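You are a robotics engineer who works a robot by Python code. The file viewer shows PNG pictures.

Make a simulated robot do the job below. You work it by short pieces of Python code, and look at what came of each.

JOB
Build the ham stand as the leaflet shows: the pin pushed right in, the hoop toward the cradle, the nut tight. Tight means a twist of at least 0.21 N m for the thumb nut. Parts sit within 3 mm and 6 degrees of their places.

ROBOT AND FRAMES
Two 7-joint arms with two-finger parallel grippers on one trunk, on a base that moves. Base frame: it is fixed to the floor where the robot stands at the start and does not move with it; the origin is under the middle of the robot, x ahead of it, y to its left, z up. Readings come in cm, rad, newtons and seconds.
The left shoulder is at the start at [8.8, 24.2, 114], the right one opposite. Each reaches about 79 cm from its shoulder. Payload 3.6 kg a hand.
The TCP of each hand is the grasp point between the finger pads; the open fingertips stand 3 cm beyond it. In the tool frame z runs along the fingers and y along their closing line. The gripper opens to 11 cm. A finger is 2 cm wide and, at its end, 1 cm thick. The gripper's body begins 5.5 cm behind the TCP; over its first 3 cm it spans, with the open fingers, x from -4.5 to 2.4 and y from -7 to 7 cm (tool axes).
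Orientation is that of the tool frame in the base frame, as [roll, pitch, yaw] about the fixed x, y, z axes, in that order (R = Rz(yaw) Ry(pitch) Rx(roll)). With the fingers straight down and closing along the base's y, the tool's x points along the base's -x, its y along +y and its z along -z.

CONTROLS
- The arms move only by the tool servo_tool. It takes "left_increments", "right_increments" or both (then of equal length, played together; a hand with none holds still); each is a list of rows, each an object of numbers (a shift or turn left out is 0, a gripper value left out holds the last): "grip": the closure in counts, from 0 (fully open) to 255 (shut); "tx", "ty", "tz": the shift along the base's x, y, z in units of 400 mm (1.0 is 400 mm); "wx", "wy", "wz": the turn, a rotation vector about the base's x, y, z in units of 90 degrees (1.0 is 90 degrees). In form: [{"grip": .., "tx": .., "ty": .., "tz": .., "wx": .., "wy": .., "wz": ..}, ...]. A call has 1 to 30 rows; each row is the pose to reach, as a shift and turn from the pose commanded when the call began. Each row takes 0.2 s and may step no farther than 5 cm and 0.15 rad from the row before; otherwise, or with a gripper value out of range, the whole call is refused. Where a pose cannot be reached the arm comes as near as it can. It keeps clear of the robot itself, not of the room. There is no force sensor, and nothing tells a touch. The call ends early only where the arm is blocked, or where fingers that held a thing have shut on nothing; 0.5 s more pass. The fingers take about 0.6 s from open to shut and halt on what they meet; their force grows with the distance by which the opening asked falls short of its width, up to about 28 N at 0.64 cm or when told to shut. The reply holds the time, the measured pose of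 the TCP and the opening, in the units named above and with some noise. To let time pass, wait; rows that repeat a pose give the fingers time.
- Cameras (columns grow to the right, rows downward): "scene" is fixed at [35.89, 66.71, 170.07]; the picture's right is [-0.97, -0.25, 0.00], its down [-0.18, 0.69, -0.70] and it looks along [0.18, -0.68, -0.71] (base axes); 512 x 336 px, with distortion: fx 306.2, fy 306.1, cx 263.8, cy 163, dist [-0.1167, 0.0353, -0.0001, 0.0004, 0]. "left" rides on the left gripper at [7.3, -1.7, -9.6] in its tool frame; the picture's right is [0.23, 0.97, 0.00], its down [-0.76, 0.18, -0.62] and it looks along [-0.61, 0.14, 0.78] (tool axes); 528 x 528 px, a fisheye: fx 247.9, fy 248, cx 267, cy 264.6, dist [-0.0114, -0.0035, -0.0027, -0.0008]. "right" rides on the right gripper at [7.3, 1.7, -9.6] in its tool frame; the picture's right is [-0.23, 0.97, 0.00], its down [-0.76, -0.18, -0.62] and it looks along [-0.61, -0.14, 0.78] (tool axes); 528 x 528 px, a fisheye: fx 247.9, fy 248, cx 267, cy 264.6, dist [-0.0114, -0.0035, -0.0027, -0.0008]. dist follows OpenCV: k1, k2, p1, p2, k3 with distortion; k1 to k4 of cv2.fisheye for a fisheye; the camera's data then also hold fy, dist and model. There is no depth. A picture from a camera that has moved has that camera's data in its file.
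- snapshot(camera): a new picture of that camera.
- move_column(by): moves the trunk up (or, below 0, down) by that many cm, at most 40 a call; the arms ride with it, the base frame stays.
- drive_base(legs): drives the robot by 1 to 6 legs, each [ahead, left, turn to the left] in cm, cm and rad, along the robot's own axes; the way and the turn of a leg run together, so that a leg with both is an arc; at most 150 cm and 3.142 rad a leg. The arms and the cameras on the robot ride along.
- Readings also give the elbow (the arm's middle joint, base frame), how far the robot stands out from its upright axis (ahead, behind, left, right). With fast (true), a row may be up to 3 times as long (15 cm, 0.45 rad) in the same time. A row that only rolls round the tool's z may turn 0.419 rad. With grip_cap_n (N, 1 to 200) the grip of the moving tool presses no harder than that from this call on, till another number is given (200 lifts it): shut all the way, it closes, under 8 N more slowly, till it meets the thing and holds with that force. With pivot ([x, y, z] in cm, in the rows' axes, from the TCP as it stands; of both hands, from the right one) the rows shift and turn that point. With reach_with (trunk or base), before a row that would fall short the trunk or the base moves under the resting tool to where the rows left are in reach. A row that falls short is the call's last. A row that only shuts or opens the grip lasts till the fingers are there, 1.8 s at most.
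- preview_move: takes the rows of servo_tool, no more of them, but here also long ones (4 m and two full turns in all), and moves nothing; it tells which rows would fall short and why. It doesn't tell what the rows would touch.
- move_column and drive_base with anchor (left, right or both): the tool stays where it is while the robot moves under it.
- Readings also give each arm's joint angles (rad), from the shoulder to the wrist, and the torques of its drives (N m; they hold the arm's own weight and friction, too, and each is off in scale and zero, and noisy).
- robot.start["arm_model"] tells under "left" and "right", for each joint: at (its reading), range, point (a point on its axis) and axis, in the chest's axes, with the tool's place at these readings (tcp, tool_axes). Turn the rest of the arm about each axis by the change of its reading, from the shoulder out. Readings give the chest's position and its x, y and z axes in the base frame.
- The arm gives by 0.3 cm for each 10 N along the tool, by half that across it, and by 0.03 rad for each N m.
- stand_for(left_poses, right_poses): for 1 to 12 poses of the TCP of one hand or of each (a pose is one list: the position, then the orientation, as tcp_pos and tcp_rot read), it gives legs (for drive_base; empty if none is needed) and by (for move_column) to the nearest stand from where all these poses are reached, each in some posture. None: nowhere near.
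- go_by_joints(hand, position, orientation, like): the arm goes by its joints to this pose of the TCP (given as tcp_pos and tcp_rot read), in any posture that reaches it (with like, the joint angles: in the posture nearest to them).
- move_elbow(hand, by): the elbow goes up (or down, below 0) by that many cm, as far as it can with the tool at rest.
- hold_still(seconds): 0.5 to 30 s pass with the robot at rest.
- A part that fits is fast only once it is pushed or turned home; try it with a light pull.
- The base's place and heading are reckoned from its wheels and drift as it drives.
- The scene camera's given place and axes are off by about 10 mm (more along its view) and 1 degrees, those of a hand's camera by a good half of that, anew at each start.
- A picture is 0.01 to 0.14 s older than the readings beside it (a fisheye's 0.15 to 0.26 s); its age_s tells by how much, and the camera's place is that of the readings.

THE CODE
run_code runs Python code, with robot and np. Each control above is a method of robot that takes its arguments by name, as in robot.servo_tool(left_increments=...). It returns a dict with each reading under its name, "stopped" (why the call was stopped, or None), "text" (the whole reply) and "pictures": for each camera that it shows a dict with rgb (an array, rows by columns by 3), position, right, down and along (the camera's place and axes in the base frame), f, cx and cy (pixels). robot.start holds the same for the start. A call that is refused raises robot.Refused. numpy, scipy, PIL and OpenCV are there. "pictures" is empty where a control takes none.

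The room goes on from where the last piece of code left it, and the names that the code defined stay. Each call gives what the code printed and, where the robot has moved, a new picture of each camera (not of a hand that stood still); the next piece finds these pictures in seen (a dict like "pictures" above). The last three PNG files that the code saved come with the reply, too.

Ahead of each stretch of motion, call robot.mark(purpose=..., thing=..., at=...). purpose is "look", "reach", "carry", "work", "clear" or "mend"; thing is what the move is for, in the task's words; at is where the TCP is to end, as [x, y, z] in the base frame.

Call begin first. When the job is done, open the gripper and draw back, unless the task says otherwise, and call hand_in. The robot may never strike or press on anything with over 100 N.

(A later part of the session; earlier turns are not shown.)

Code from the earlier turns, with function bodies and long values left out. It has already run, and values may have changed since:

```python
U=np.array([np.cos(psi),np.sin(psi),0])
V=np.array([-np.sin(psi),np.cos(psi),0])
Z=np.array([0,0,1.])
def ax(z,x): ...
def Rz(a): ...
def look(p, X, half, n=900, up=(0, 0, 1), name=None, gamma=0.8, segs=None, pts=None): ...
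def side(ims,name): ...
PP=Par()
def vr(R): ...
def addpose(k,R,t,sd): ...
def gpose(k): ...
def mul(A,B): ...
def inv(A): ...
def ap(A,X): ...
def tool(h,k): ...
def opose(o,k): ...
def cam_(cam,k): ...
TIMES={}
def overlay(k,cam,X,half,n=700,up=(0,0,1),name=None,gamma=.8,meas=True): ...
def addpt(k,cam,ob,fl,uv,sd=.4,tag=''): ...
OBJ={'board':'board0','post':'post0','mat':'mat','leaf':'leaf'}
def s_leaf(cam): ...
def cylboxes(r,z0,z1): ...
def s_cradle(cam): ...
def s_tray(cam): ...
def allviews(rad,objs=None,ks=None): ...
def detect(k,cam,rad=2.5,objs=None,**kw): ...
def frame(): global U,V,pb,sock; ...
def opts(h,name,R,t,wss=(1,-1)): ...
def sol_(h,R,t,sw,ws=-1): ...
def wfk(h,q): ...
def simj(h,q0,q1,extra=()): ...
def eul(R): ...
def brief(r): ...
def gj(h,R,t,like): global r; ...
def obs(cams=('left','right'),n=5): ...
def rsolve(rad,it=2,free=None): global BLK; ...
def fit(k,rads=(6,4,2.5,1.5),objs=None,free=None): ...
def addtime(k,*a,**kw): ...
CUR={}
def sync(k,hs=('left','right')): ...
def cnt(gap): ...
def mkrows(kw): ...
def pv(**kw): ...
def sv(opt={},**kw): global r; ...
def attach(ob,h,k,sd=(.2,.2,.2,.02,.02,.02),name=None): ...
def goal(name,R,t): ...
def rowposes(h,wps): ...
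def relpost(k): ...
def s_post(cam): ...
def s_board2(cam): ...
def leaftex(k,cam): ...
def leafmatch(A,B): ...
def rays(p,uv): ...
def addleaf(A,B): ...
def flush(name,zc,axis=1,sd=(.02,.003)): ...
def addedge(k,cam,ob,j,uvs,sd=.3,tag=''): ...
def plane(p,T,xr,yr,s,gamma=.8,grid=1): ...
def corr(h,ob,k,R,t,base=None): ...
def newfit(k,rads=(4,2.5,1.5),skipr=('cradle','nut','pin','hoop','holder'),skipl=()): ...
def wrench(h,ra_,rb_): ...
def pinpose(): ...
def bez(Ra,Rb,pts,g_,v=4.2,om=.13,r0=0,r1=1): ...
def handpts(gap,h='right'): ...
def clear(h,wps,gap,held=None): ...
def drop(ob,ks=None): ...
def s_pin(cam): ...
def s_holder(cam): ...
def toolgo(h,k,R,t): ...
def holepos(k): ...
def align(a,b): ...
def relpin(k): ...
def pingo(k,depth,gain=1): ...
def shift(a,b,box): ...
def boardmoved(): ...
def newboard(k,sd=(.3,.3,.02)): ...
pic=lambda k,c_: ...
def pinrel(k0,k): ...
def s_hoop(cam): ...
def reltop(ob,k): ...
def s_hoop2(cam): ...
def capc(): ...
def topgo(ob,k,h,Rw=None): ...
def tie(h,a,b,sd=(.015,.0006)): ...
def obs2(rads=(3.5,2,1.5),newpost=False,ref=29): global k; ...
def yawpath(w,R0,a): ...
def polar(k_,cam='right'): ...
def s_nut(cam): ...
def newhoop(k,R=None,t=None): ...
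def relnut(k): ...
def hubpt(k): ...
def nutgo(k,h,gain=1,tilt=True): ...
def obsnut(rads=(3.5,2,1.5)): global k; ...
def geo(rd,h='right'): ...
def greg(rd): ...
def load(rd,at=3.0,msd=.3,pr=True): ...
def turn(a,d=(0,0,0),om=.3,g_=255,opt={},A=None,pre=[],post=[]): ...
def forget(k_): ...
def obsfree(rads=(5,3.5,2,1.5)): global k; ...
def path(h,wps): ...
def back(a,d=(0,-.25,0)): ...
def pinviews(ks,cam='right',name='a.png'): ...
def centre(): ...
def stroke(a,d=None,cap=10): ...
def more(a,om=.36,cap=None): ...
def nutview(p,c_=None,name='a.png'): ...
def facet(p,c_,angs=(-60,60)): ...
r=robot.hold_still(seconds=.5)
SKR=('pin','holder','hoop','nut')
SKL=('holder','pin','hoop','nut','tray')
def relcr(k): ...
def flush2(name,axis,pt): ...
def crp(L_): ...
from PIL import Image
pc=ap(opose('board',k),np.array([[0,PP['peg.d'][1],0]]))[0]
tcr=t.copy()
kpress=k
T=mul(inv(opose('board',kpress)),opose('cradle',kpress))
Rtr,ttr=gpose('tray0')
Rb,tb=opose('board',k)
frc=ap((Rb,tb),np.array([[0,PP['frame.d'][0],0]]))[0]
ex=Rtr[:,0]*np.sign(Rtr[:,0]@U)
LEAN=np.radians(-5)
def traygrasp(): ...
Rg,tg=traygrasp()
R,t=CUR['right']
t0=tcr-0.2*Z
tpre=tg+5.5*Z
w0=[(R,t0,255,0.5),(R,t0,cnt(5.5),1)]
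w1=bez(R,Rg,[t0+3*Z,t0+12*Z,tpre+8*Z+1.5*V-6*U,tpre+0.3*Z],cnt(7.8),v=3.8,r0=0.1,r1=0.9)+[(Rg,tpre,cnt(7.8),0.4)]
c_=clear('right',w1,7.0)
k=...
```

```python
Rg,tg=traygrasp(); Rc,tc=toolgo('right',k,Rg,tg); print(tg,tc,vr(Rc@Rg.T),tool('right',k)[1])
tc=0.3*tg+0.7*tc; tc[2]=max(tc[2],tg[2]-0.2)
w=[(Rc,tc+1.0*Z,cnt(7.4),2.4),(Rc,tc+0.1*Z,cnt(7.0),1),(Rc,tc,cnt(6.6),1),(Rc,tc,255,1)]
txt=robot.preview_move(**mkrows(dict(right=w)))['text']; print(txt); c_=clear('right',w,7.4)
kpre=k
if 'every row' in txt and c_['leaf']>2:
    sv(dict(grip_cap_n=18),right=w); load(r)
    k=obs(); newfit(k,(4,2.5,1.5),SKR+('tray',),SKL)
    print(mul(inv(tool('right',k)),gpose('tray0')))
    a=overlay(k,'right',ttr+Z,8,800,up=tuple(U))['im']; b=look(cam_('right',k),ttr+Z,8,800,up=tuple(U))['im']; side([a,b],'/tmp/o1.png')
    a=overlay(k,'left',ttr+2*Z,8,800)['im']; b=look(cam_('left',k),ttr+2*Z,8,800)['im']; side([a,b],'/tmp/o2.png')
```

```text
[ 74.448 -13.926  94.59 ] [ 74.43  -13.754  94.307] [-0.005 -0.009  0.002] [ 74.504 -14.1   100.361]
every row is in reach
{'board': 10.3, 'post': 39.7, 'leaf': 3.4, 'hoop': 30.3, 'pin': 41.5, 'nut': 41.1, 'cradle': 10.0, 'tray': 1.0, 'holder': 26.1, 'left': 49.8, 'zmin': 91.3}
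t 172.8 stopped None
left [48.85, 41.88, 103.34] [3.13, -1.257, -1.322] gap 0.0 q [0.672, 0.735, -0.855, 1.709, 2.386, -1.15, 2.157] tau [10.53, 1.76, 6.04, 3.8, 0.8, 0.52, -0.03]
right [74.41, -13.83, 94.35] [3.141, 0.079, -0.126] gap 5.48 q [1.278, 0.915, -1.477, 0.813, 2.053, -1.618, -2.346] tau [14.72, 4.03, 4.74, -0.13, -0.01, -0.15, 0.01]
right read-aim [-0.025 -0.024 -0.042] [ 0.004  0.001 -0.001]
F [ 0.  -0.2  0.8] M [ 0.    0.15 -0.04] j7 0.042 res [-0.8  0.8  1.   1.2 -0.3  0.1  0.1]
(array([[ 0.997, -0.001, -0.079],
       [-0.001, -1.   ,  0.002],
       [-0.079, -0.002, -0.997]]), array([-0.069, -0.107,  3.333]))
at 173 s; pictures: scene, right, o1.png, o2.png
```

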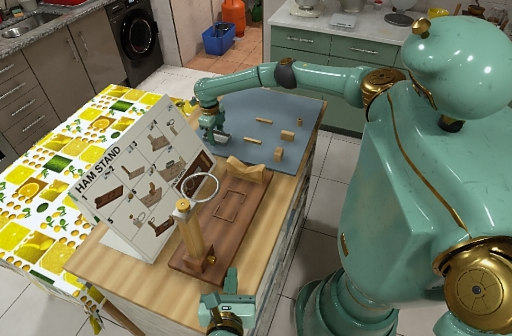

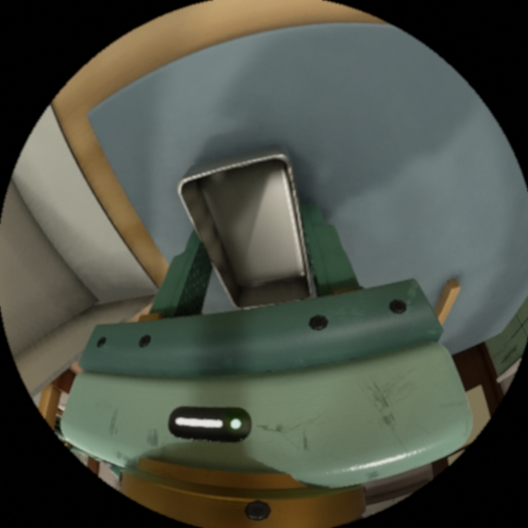

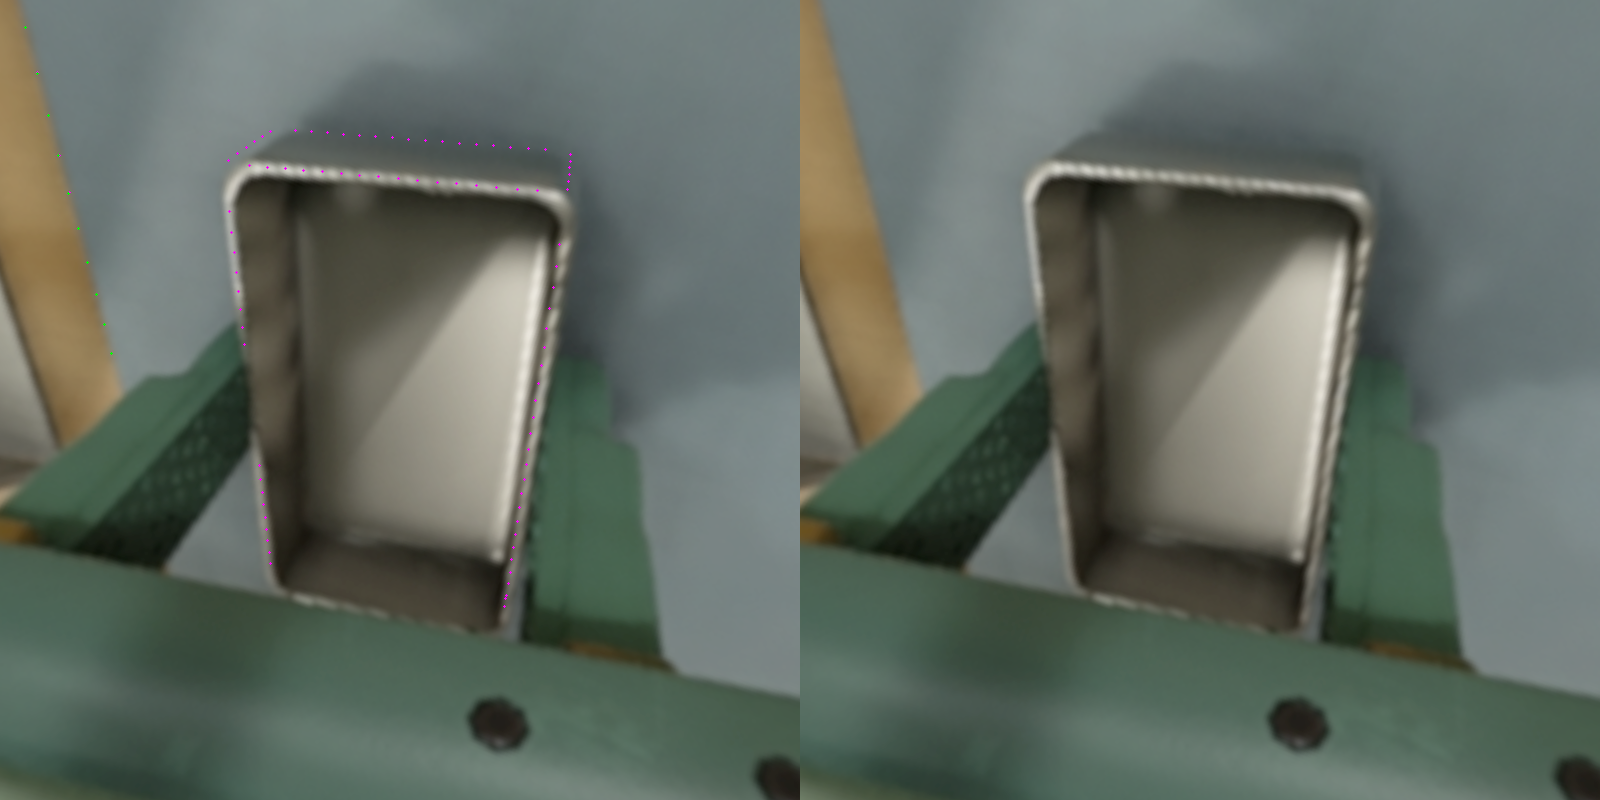

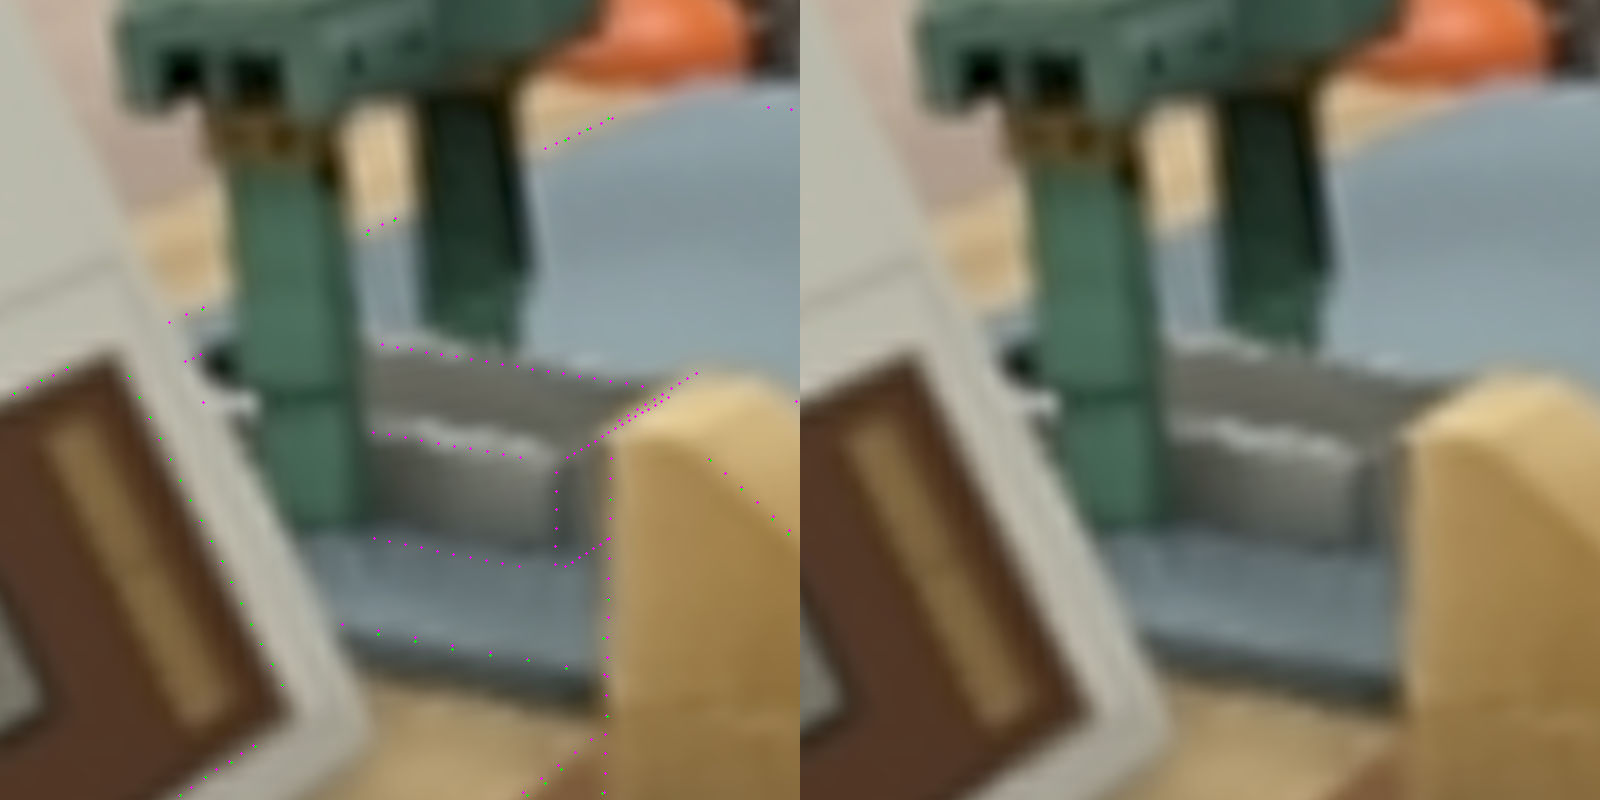

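```python
kg=k
attach('tray','right',k,(.12,.1,.15,.02,.02,.01))
TIMES[k]['obj']['tray']=OBJ['tray']
Rb,tb=opose('board',k); frc=ap((Rb,tb),np.array([[0,PP['frame.d'][0],0]]))[0]
Rp,tp=goal('tray.h',Rb@Rz(-np.pi/2),frc); print(Rp,tp)
R,t=CUR['right']
tp1=tp+2.2*Z
w=[(R,t+1.5*Z,255,1.5)]+bez(R,Rp,[t+1.5*Z,t+12*Z-3*U,np.array([58,-12,109.]),tp1+14*Z-3*V,tp1+0.25*Z],255,v=3.6,r0=0.1,r1=0.85)+[(Rp,tp1,255,0.4)]
pv(right=w); c_=clear('right',w,5.5,held='tray')
for x in w: print(x[1],vr(x[0]@R.T))
print(PP['cradle.d'] if 'cradle.d' in PP else '')
```

```text
[[-0.11  -0.994  0.007]
 [-0.991  0.11   0.079]
 [-0.079  0.002 -0.997]] [58.923 14.823 95.689]
[18] every row is in reach
{'board': 1.6, 'post': 12.6, 'leaf': 3.5, 'hoop': 4.4, 'pin': 13.7, 'nut': 14.5, 'cradle': 4.2, 'holder': 25.2, 'left': 19.3, 'zmin': 92.6}
[ 74.435 -13.806  95.892] [0. 0. 0.]
[ 73.388 -13.664  98.493] [0. 0. 0.]
[ 71.867 -13.304 100.824] [ 0.    -0.    -0.052]
[ 70.04  -12.589 102.833] [ 0.    -0.    -0.181]
[ 68.093 -11.438 104.496] [ 0.001 -0.    -0.311]
[ 66.196  -9.84  105.811] [ 0.001 -0.    -0.441]
[ 64.471  -7.851 106.786] [ 0.001 -0.    -0.57 ]
[ 62.984  -5.559 107.439] [ 0.001 -0.    -0.7  ]
[ 61.753  -3.058 107.79 ] [ 0.002 -0.    -0.83 ]
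[ 60.77   -0.426 107.851] [ 0.002 -0.    -0.959]
[ 60.015   2.271 107.618] [ 0.002 -0.    -1.089]
[ 59.466   4.972 107.07 ] [ 0.002 -0.    -1.219]
[ 59.101   7.607 106.167] [ 0.003 -0.    -1.348]
[ 58.898  10.078 104.847] [ 0.003 -0.    -1.478]
[ 58.831  12.232 103.051] [ 0.003 -0.    -1.556]
[ 58.858  13.869 100.775] [ 0.003 -0.    -1.556]
[58.923 14.823 98.139] [ 0.003 -0.    -1.556]
[58.923 14.823 97.889] [ 0.003 -0.    -1.556]
[ 3.162 12.314  6.172  2.756  1.123]
at 173 s; pictures: scene
```

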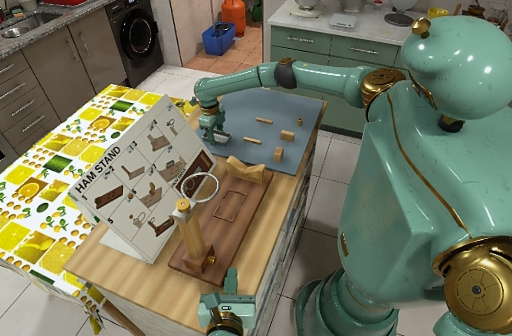

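```python
robot.mark(purpose='carry',thing='tray',at=[float(x) for x in tp])
sv(right=w); load(r); rfree=r
def reltr(k):
    T=mul(inv(opose('board',k)),opose('tray',k)); d=T[1]-[0,PP['frame.d'][0],0]; print('tray vs frame',d,'rot',vr(T[0]@Rz(np.pi/2))); return d
k=obs(); newfit(k,(4,2.5,1.5),SKR+('tray',),SKL); reltr(k); print(PP['frame.d'],PP['tray.d'])
a=overlay(k,'right',frc+2*Z,8,800,up=tuple(-V))['im']; b=look(cam_('right',k),frc+2*Z,8,800,up=tuple(-V))['im']; side([a,b],'/tmp/o1.png')
a=overlay(k,'left',frc+2*Z,8,800)['im']; b=look(cam_('left',k),frc+2*Z,8,800)['im']; side([a,b],'/tmp/o2.png')
```

```text
t 176.8 stopped None
left [48.83, 41.9, 103.36] [3.132, -1.257, -1.324] gap 0.0 q [0.67, 0.733, -0.855, 1.705, 2.388, -1.15, 2.154] tau [10.71, 1.8, 6.31, 3.58, 0.87, 0.47, -0.04]
right [58.74, 14.66, 98.12] [3.141, 0.079, -1.678] gap 5.45 q [1.456, 0.817, -1.724, 1.855, 1.805, -1.489, 0.34] tau [13.09, 1.36, 7.31, 1.76, -0.12, 0.11, -0.08]
right read-aim [-0.183 -0.163  0.231] [-0.001 -0.001  0.003]
F [-0.3 -0.4  0.8] M [ 0.17 -0.11  0.04] j7 -0.049 res [ 1.7 -0.8 -1.3 -0.5  0.2  0.1 -0. ]
tray vs frame [-0.015 -0.095  2.361] rot [-0.002 -0.003  0.001]
[-3.117  5.684 10.163  0.47   0.612  1.727] [9.688 5.261 2.179]
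at 177 s; pictures: scene, right, o1.png, o2.png
```

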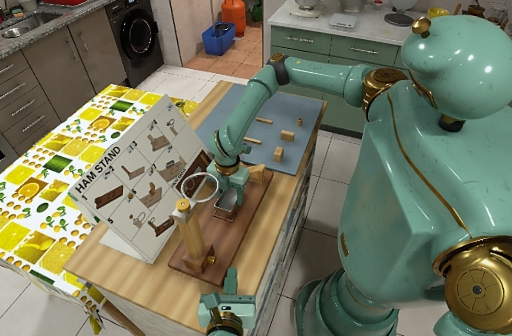

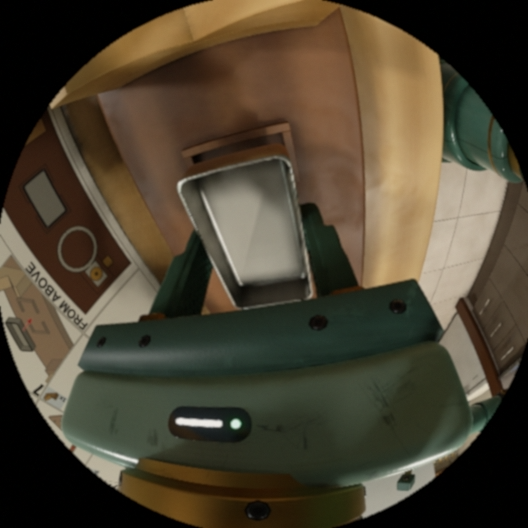

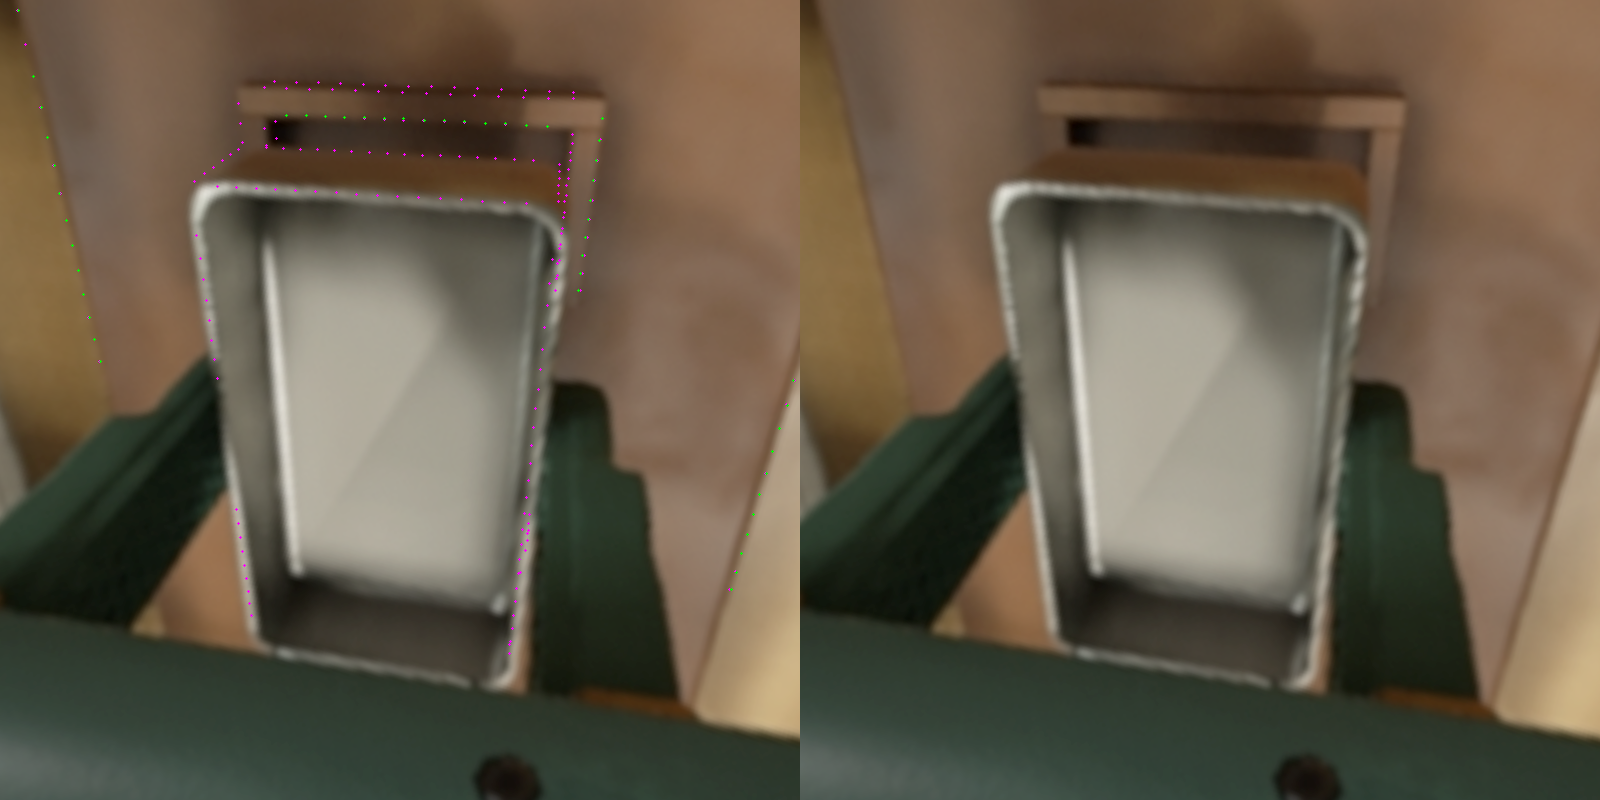

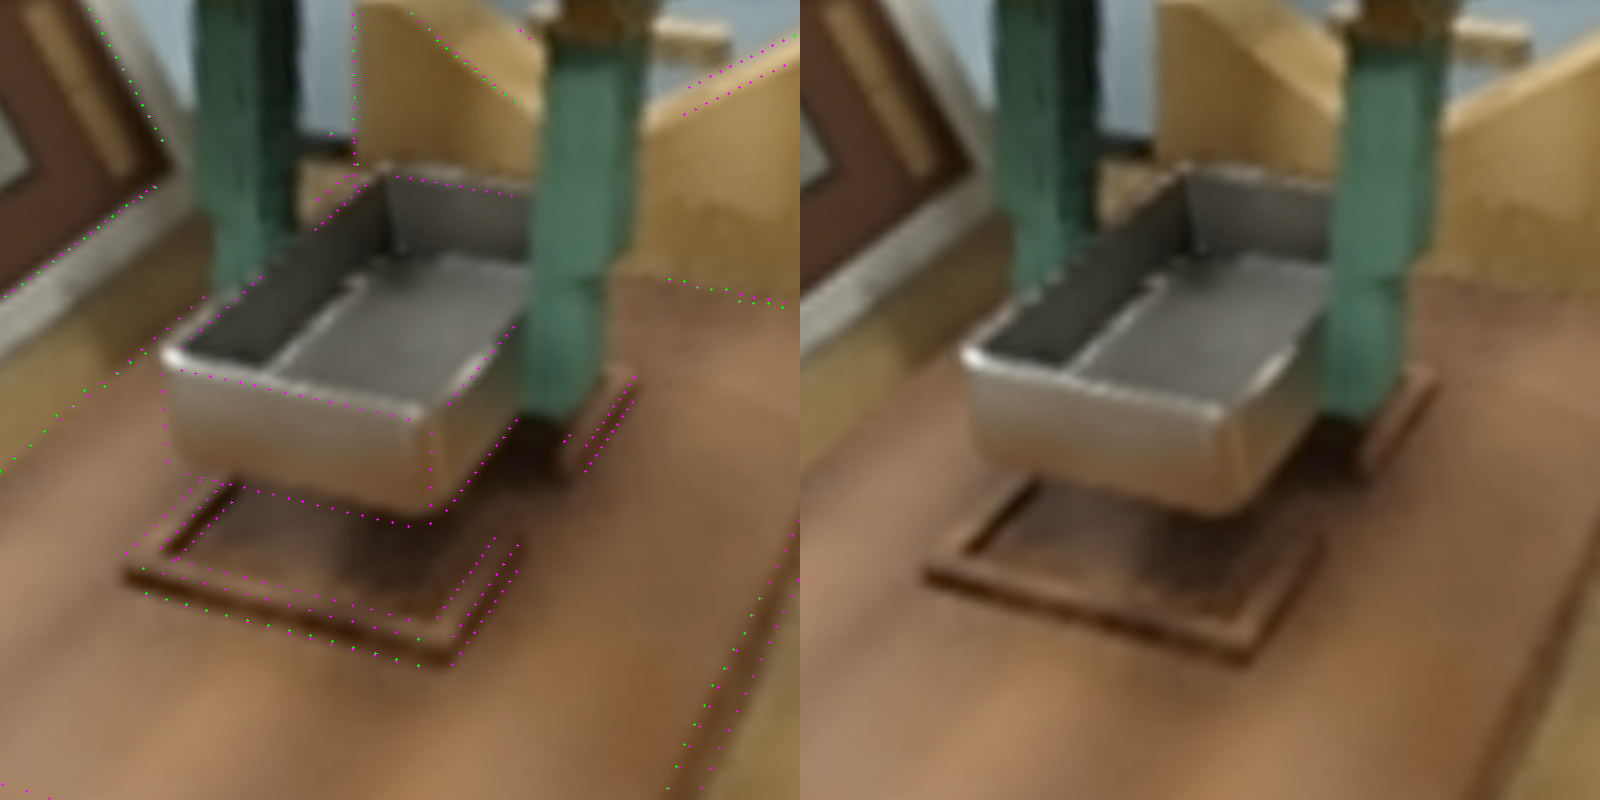

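```python
R,t=CUR['right']
t2=t+0.08*V-1.4*Z
sv(right=[(R,t2+0.1*Z,255,0.7),(R,t2,255,0.2)]); load(r)
k=obs(); tie('left',k-1,k); newfit(k,(4,2.5,1.5),SKR+('tray',),SKL); reltr(k)
a=overlay(k,'right',frc+1*Z,7,800,up=tuple(-V))['im']; b=look(cam_('right',k),frc+1*Z,7,800,up=tuple(-V))['im']; side([a,b],'/tmp/o1.png')
a=overlay(k,'left',frc+1*Z,6,800)['im']; b=look(cam_('left',k),frc+1*Z,6,800)['im']; side([a,b],'/tmp/o2.png')
```

```text
t 177.7 stopped None
left [48.84, 41.9, 103.34] [3.13, -1.257, -1.324] gap 0.0 q [0.67, 0.733, -0.855, 1.705, 2.388, -1.15, 2.154] tau [10.58, 2.16, 5.99, 3.58, 0.9, 0.49, -0.06]
right [58.86, 14.88, 96.49] [3.139, 0.08, -1.678] gap 5.45 q [1.421, 0.803, -1.728, 1.829, 1.768, -1.461, 0.325] tau [13.04, 1.53, 6.91, 1.78, -0.05, 0.07, -0.01]
right read-aim [-0.072 -0.022  0.001] [0.001 0.    0.003]
F [-0.5 -0.6  0.4] M [ 0.12 -0.08 -0.03] j7 0.021 res [ 1.2 -0.6 -0.9 -0.4  0.2  0.1 -0. ]
tray vs frame [0.037 0.035 0.809] rot [-0.002 -0.003  0.003]
at 178 s; pictures: scene, right, o1.png, o2.png
```

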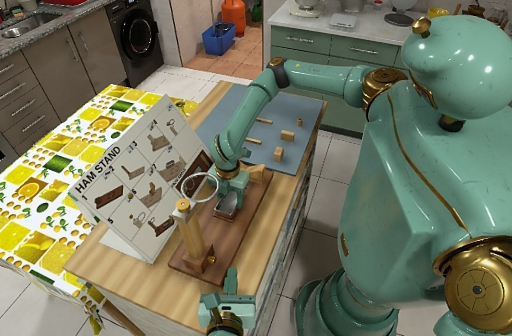

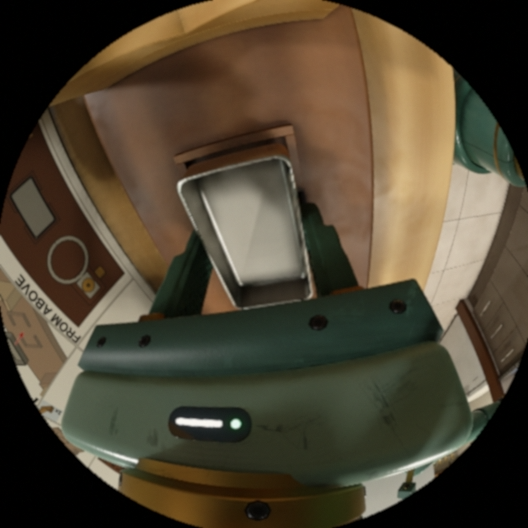

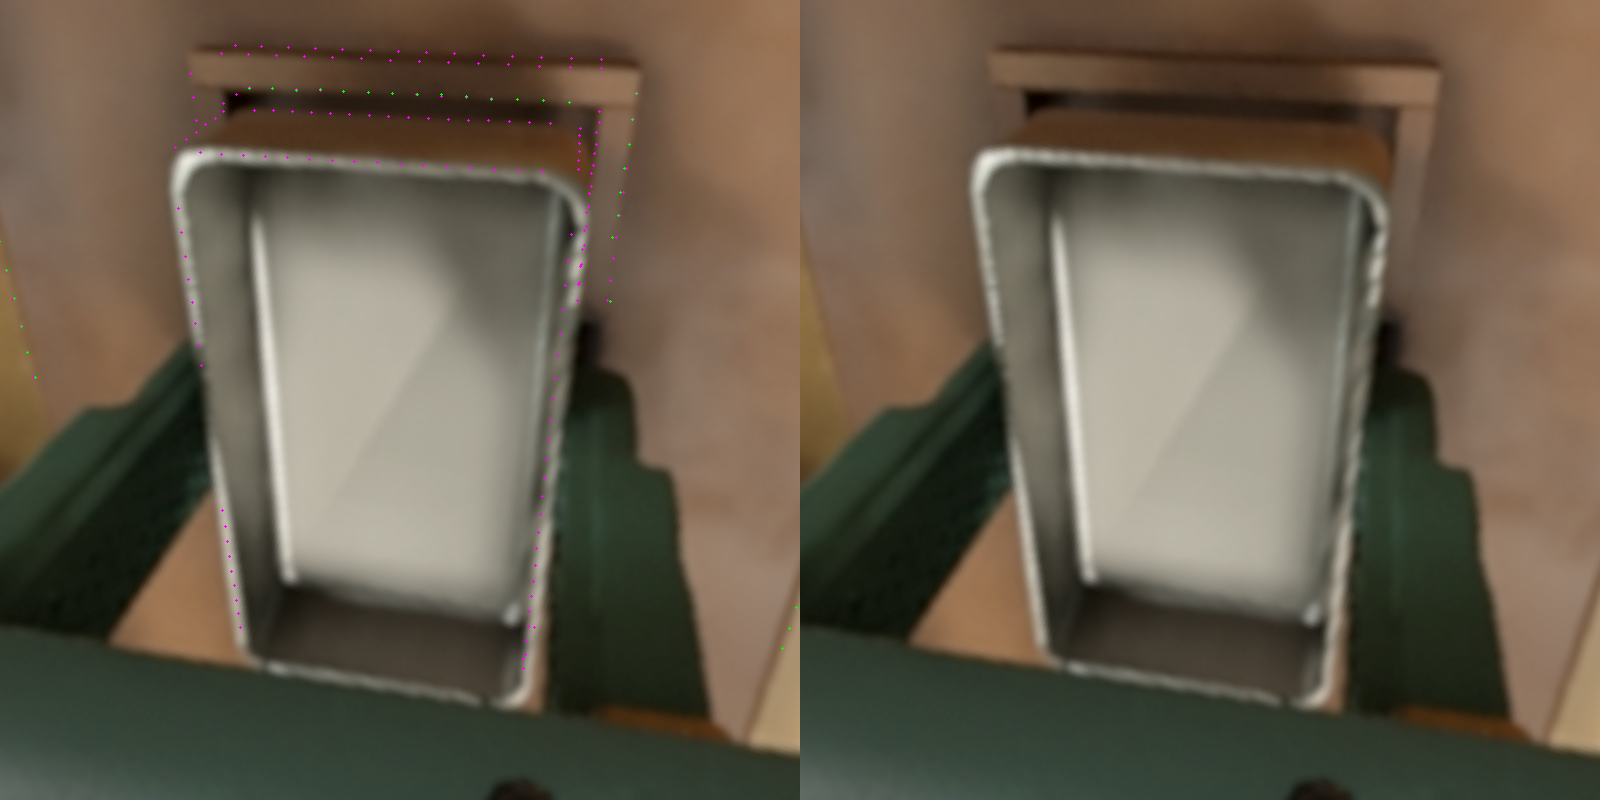

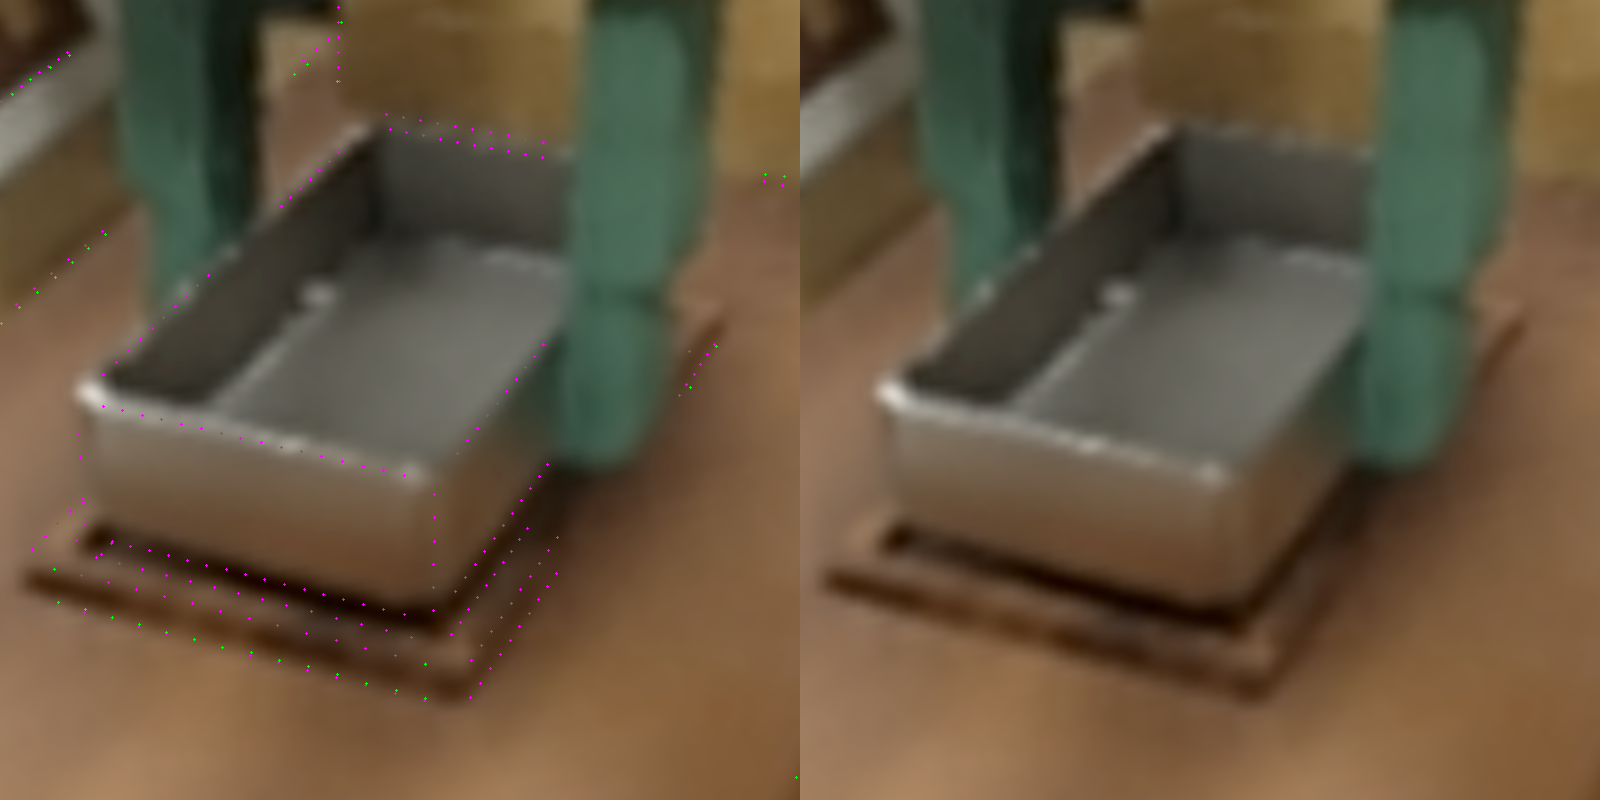

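```python
R,t=CUR['right']
t2=t-0.03*V-0.02*U-1.05*Z
sv(right=[(R,t2+0.1*Z,255,0.35),(R,t2,255,0.2)]); load(r)
k=obs(); tie('left',k-1,k); newfit(k,(4,2.5,1.5),SKR+('tray',),SKL); reltr(k)
a=overlay(k,'right',frc+1*Z,7,800,up=tuple(-V))['im']; b=look(cam_('right',k),frc+1*Z,7,800,up=tuple(-V))['im']; side([a,b],'/tmp/o1.png')
a=overlay(k,'left',frc+1*Z,6,800)['im']; b=look(cam_('left',k),frc+1*Z,6,800)['im']; side([a,b],'/tmp/o2.png')
```

```text
t 178.7 stopped None
left [48.81, 41.89, 103.36] [3.132, -1.257, -1.324] gap 0.0 q [0.67, 0.733, -0.855, 1.705, 2.388, -1.15, 2.154] tau [10.41, 1.6, 6.19, 3.51, 0.94, 0.43, -0.09]
right [58.81, 14.75, 95.57] [3.141, 0.08, -1.678] gap 5.45 q [1.4, 0.799, -1.73, 1.817, 1.744, -1.443, 0.314] tau [11.69, 0.57, 6.22, 0.95, -0.13, 0.17, -0.07]
right read-aim [-0.099 -0.125  0.131] [ 0.    -0.002  0.003]
F [ 1.4  1.9 -4.3] M [-0.12  0.21  0.05] j7 -0.039 res [ 1.5  0.3 -1.4  0.7 -0.2  0.4  0. ]
tray vs frame [ 0.009 -0.094 -0.111] rot [-0.002 -0.005  0.004]
at 179 s; pictures: scene, right, o1.png, o2.png
```

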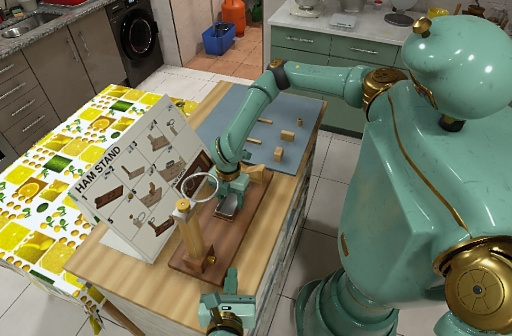

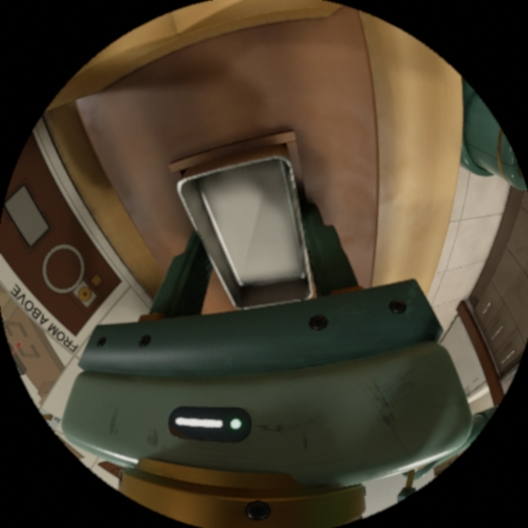

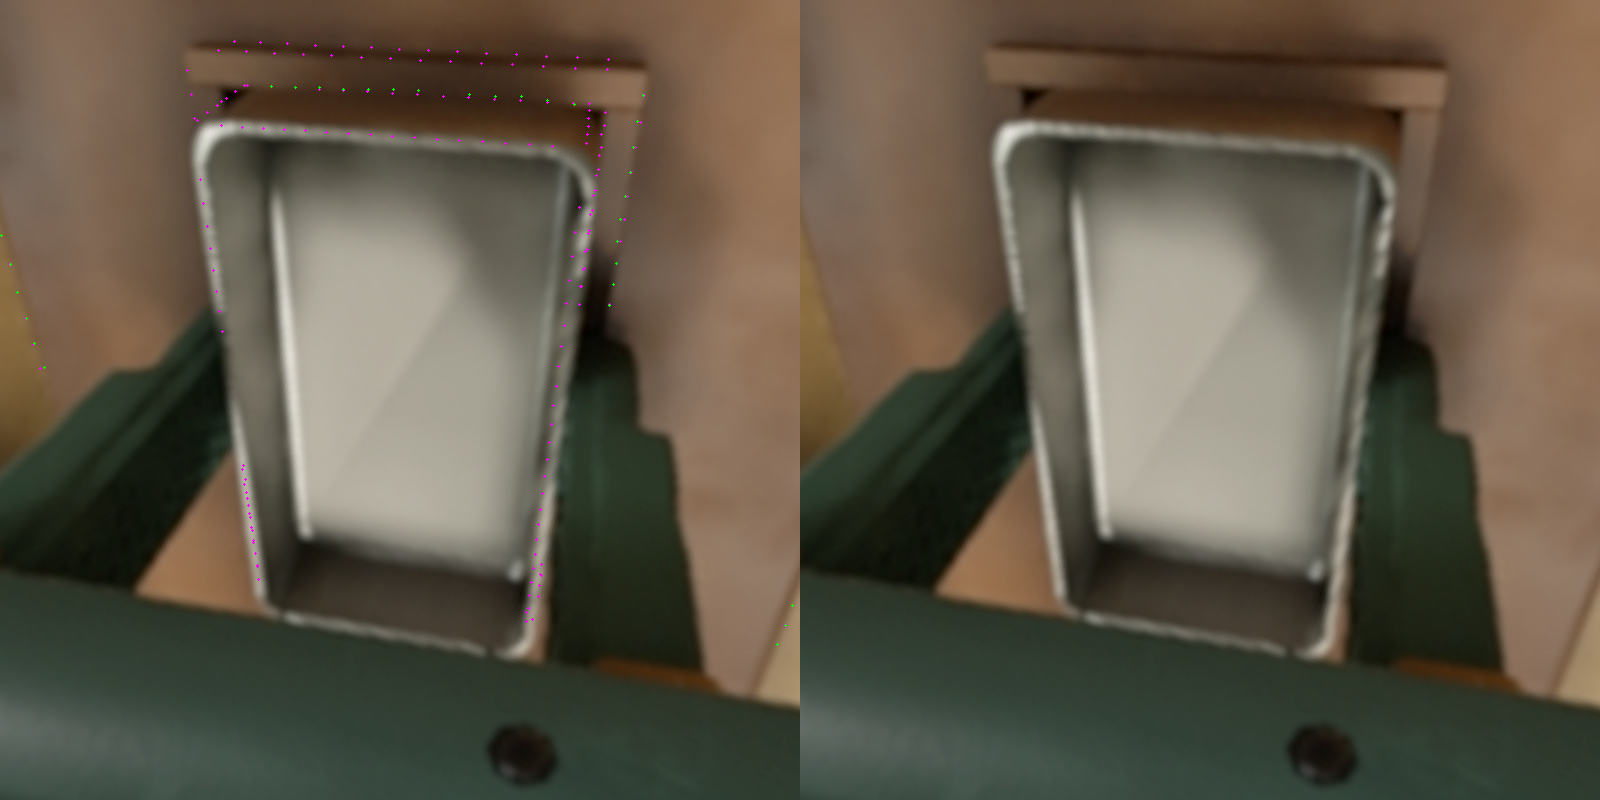

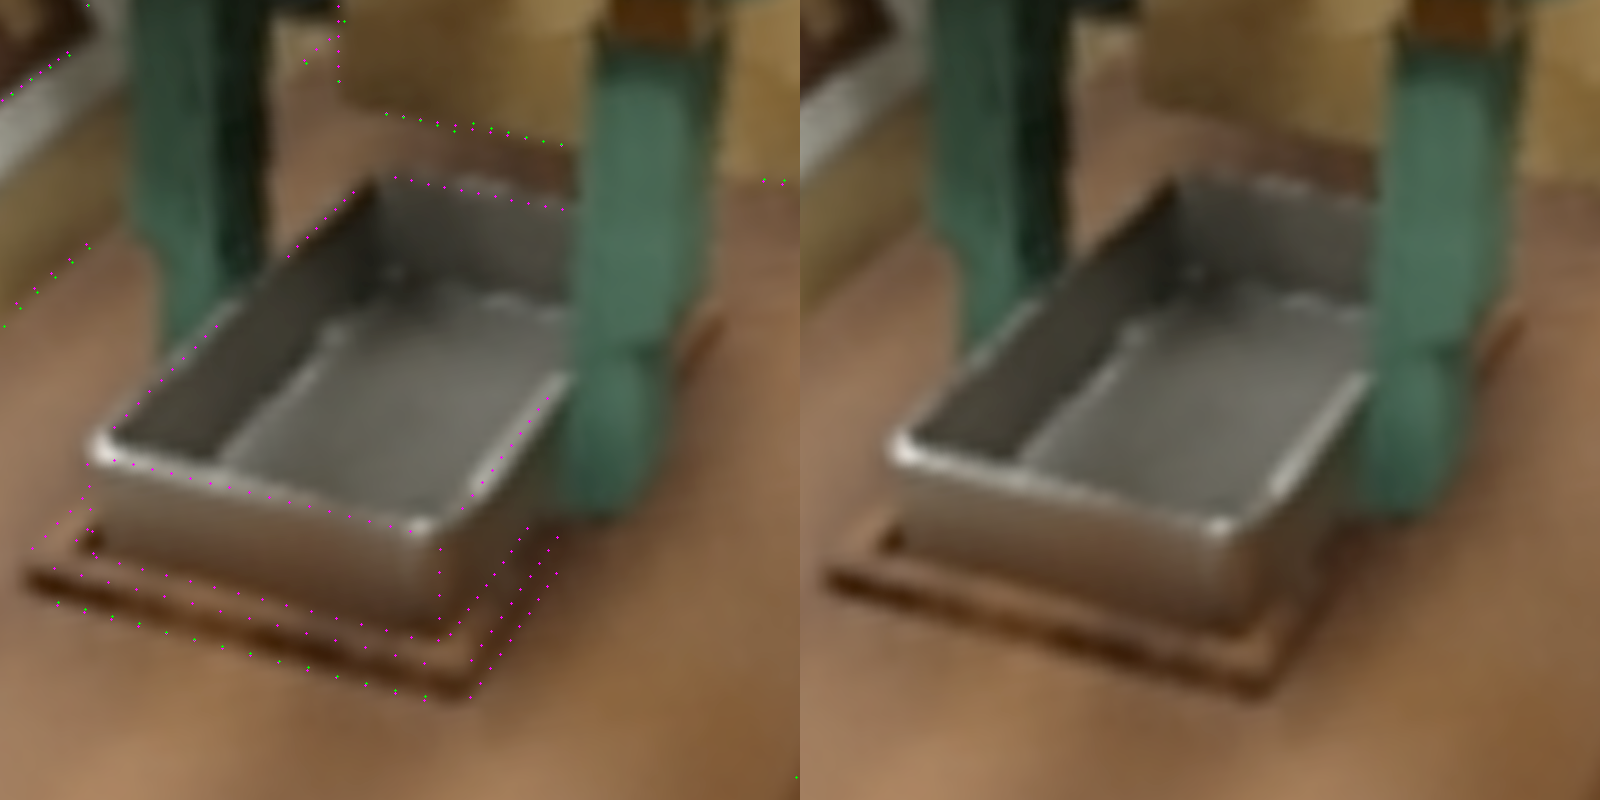

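```python
kset=k
T=mul(inv(opose('board',k)),opose('tray',k)); addpose('tray.b',Rz(-np.pi/2),np.array([T[1][0],T[1][1],0]),(.15,.15,.15,.02,.02,.02)); OBJ['tray']=('board','tray.b')
R,t=CUR['right']; t0=t+0.15*Z
tend=t0+15*Z-9*V-7*U
w=[(R,t0,cnt(7.5),1),(R,t0+2.5*Z-0.2*V,cnt(8.5),2.6)]+bez(R,R,[t0+2.5*Z-0.2*V,t0+11*Z-1.5*V-U,tend-0.2*Z],0,v=3.2)+[(R,tend,0,1)]
RL,tL=CUR['left']; tLe=tL-5*RL[:,2]-2*U+2*Z
wl=[(RL,tLe,0,1.0)]
txt=robot.preview_move(**mkrows(dict(right=w,left=wl)))['text']; print(txt)
c1=clear('right',w[:2],7.5); C0=CUR['right']; CUR['right']=(R,w[1][1]); c2=clear('right',w[2:],11); CUR['right']=C0; c3=clear('left',wl,11)
if txt.count('short')==0 and 'in reach' in txt and min(c2['hoop'],c2['cradle'],c2['leaf'])>3 and min(c3['post'],c3['pin'],c3['board'])>3:
    robot.mark(purpose='clear',thing='tray',at=[float(x) for x in tend])
    sv(dict(grip_cap_n=18),right=[(R,t0,255,1),(R,t0,cnt(7.5),1)])
    if not r['stopped'] and r['right_finger_gap']>7:
        sv(right=w[1:],left=wl)
        k=obs(); newfit(k,(4,2.5,1.5),SKR+('tray',),SKL)
```

```text
every row is in reach
{'board': 0.1, 'post': 13.5, 'leaf': 8.4, 'hoop': 4.6, 'pin': 15.9, 'nut': 14.6, 'cradle': 4.6, 'tray': 1.0, 'holder': 35.7, 'left': 19.3, 'zmin': 92.5}
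{'board': 5.1, 'post': 14.3, 'leaf': 9.7, 'hoop': 5.0, 'pin': 18.6, 'nut': 15.0, 'cradle': 8.2, 'tray': 4.0, 'holder': 34.8, 'left': 20.2, 'zmin': 97.8}
{'board': 6.6, 'post': 6.3, 'leaf': 22.1, 'hoop': 11.7, 'pin': 8.5, 'nut': 14.4, 'cradle': 34.9, 'tray': 22.7, 'holder': 68.0, 'right': 19.2, 'zmin': 101.2}
t 180.0 stopped None
left [48.8, 41.89, 103.37] [3.132, -1.256, -1.324] gap 0.0 q [0.67, 0.733, -0.855, 1.705, 2.388, -1.15, 2.154] tau [10.59, 1.51, 6.2, 3.53, 0.83, 0.52, -0.11]
right [58.85, 14.77, 95.56] [3.141, 0.08, -1.678] gap 7.46 q [1.4, 0.798, -1.728, 1.813, 1.744, -1.443, 0.314] tau [11.95, 0.58, 5.9, 1.1, 0.02, 0.09, -0.1]
right read-aim [-0.059 -0.105 -0.029] [ 0.    -0.002  0.003]
t 182.1 stopped None
left [45.83, 46.73, 106.66] [3.133, -1.258, -1.325] gap 11.02 q [0.642, 0.908, -0.782, 1.81, 2.525, -1.206, 2.157] tau [9.82, 3.93, 6.77, 2.77, 0.86, 0.47, -0.01]
right [51.03, 6.55, 110.28] [3.141, 0.08, -1.678] gap 10.94 q [1.763, 1.194, -1.705, 2.332, 2.128, -1.74, 0.506] tau [9.1, -1.65, 5.81, -0.03, 0.0, -0.01, 0.01]
right read-aim [ 0.056 -0.137 -0.309] [ 0.    -0.002  0.003]
left read-aim [-0.008  0.033 -0.149] [-0.002  0.002 -0.003]
at 182 s; pictures: scene, right, left
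```

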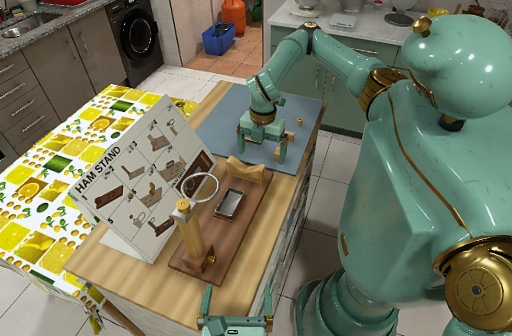

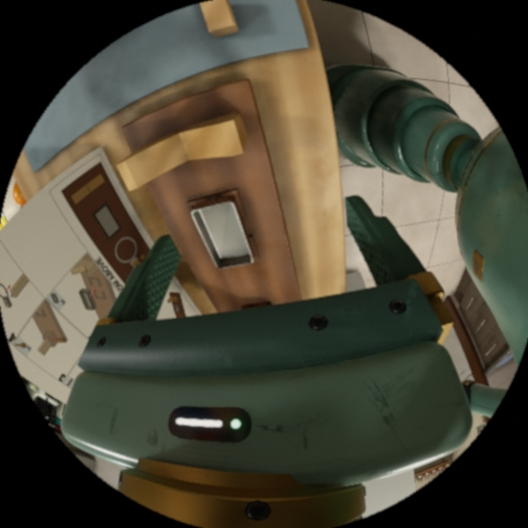

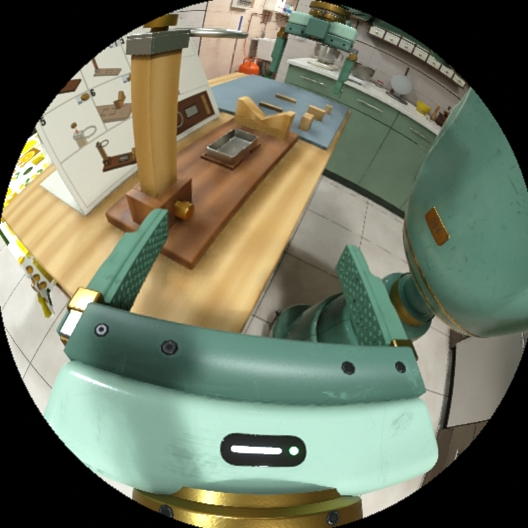

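```python
k0=k
k=obs(('left','right','scene')); tie('left',k0,k); tie('right',k0,k); TIMES[k]['skip']['scene']+=['tray','pin','nut','hoop','holder']; newfit(k,(3,2,1.5),SKR+('tray',),SKL); relcr(k); reltr(k)
print('board',opose('board',k)[1])
for ob in ('post','pin','hoop','nut'):
    T=mul(inv(opose('board',k)),opose(ob,k)); print(ob,T[1],vr(T[0]))
pp=opose('pin',k)[1]; hp=opose('hoop',k)[1]
side([overlay(k,'left',pp,3.5,600)['im'],look(cam_('left',k),pp,3.5,600)['im'],look(cam_('left',50),pp,3.5,600)['im'],look(cam_('left',kset),pp,3.5,600)['im']],'/tmp/o1.png')
side([look(cam_('left',k),hp-3*V,8,700)['im'],overlay(k,'left',frc-5*V+2*Z,9,700)['im'],overlay(k,'right',frc-5*V+2*Z,13,700,up=tuple(-V))['im']],'/tmp/o2.png')
a=Image.fromarray(robot.start['pictures']['scene']['rgb']).crop((60,70,340,336)).resize((840,798),Image.LANCZOS)
b=Image.fromarray(np.asarray(pic(k,'scene')['rgb']).astype(np.uint8)).crop((60,70,340,336)).resize((840,798),Image.LANCZOS)
side([a,b],'/tmp/o3.png')
```

```text
cradle vs pegs [0.048 0.084 0.071] rot [ 0.001 -0.002  0.006]
tray vs frame [ 0.009 -0.093  0.   ] rot [ 0.  0. -0.]
board [59.394 18.235 92.371]
post [-0.032 16.429  0.11 ] [ 0.017  0.001 -0.013]
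pin [-4.746 16.389  2.841] [2.221 0.    2.221]
hoop [ 0.049 16.022 23.417] [ 0.013 -0.001 -0.023]
nut [-0.014 16.058 25.105] [ 0.016  0.001 -0.013]
at 182 s; pictures: o3.png
```

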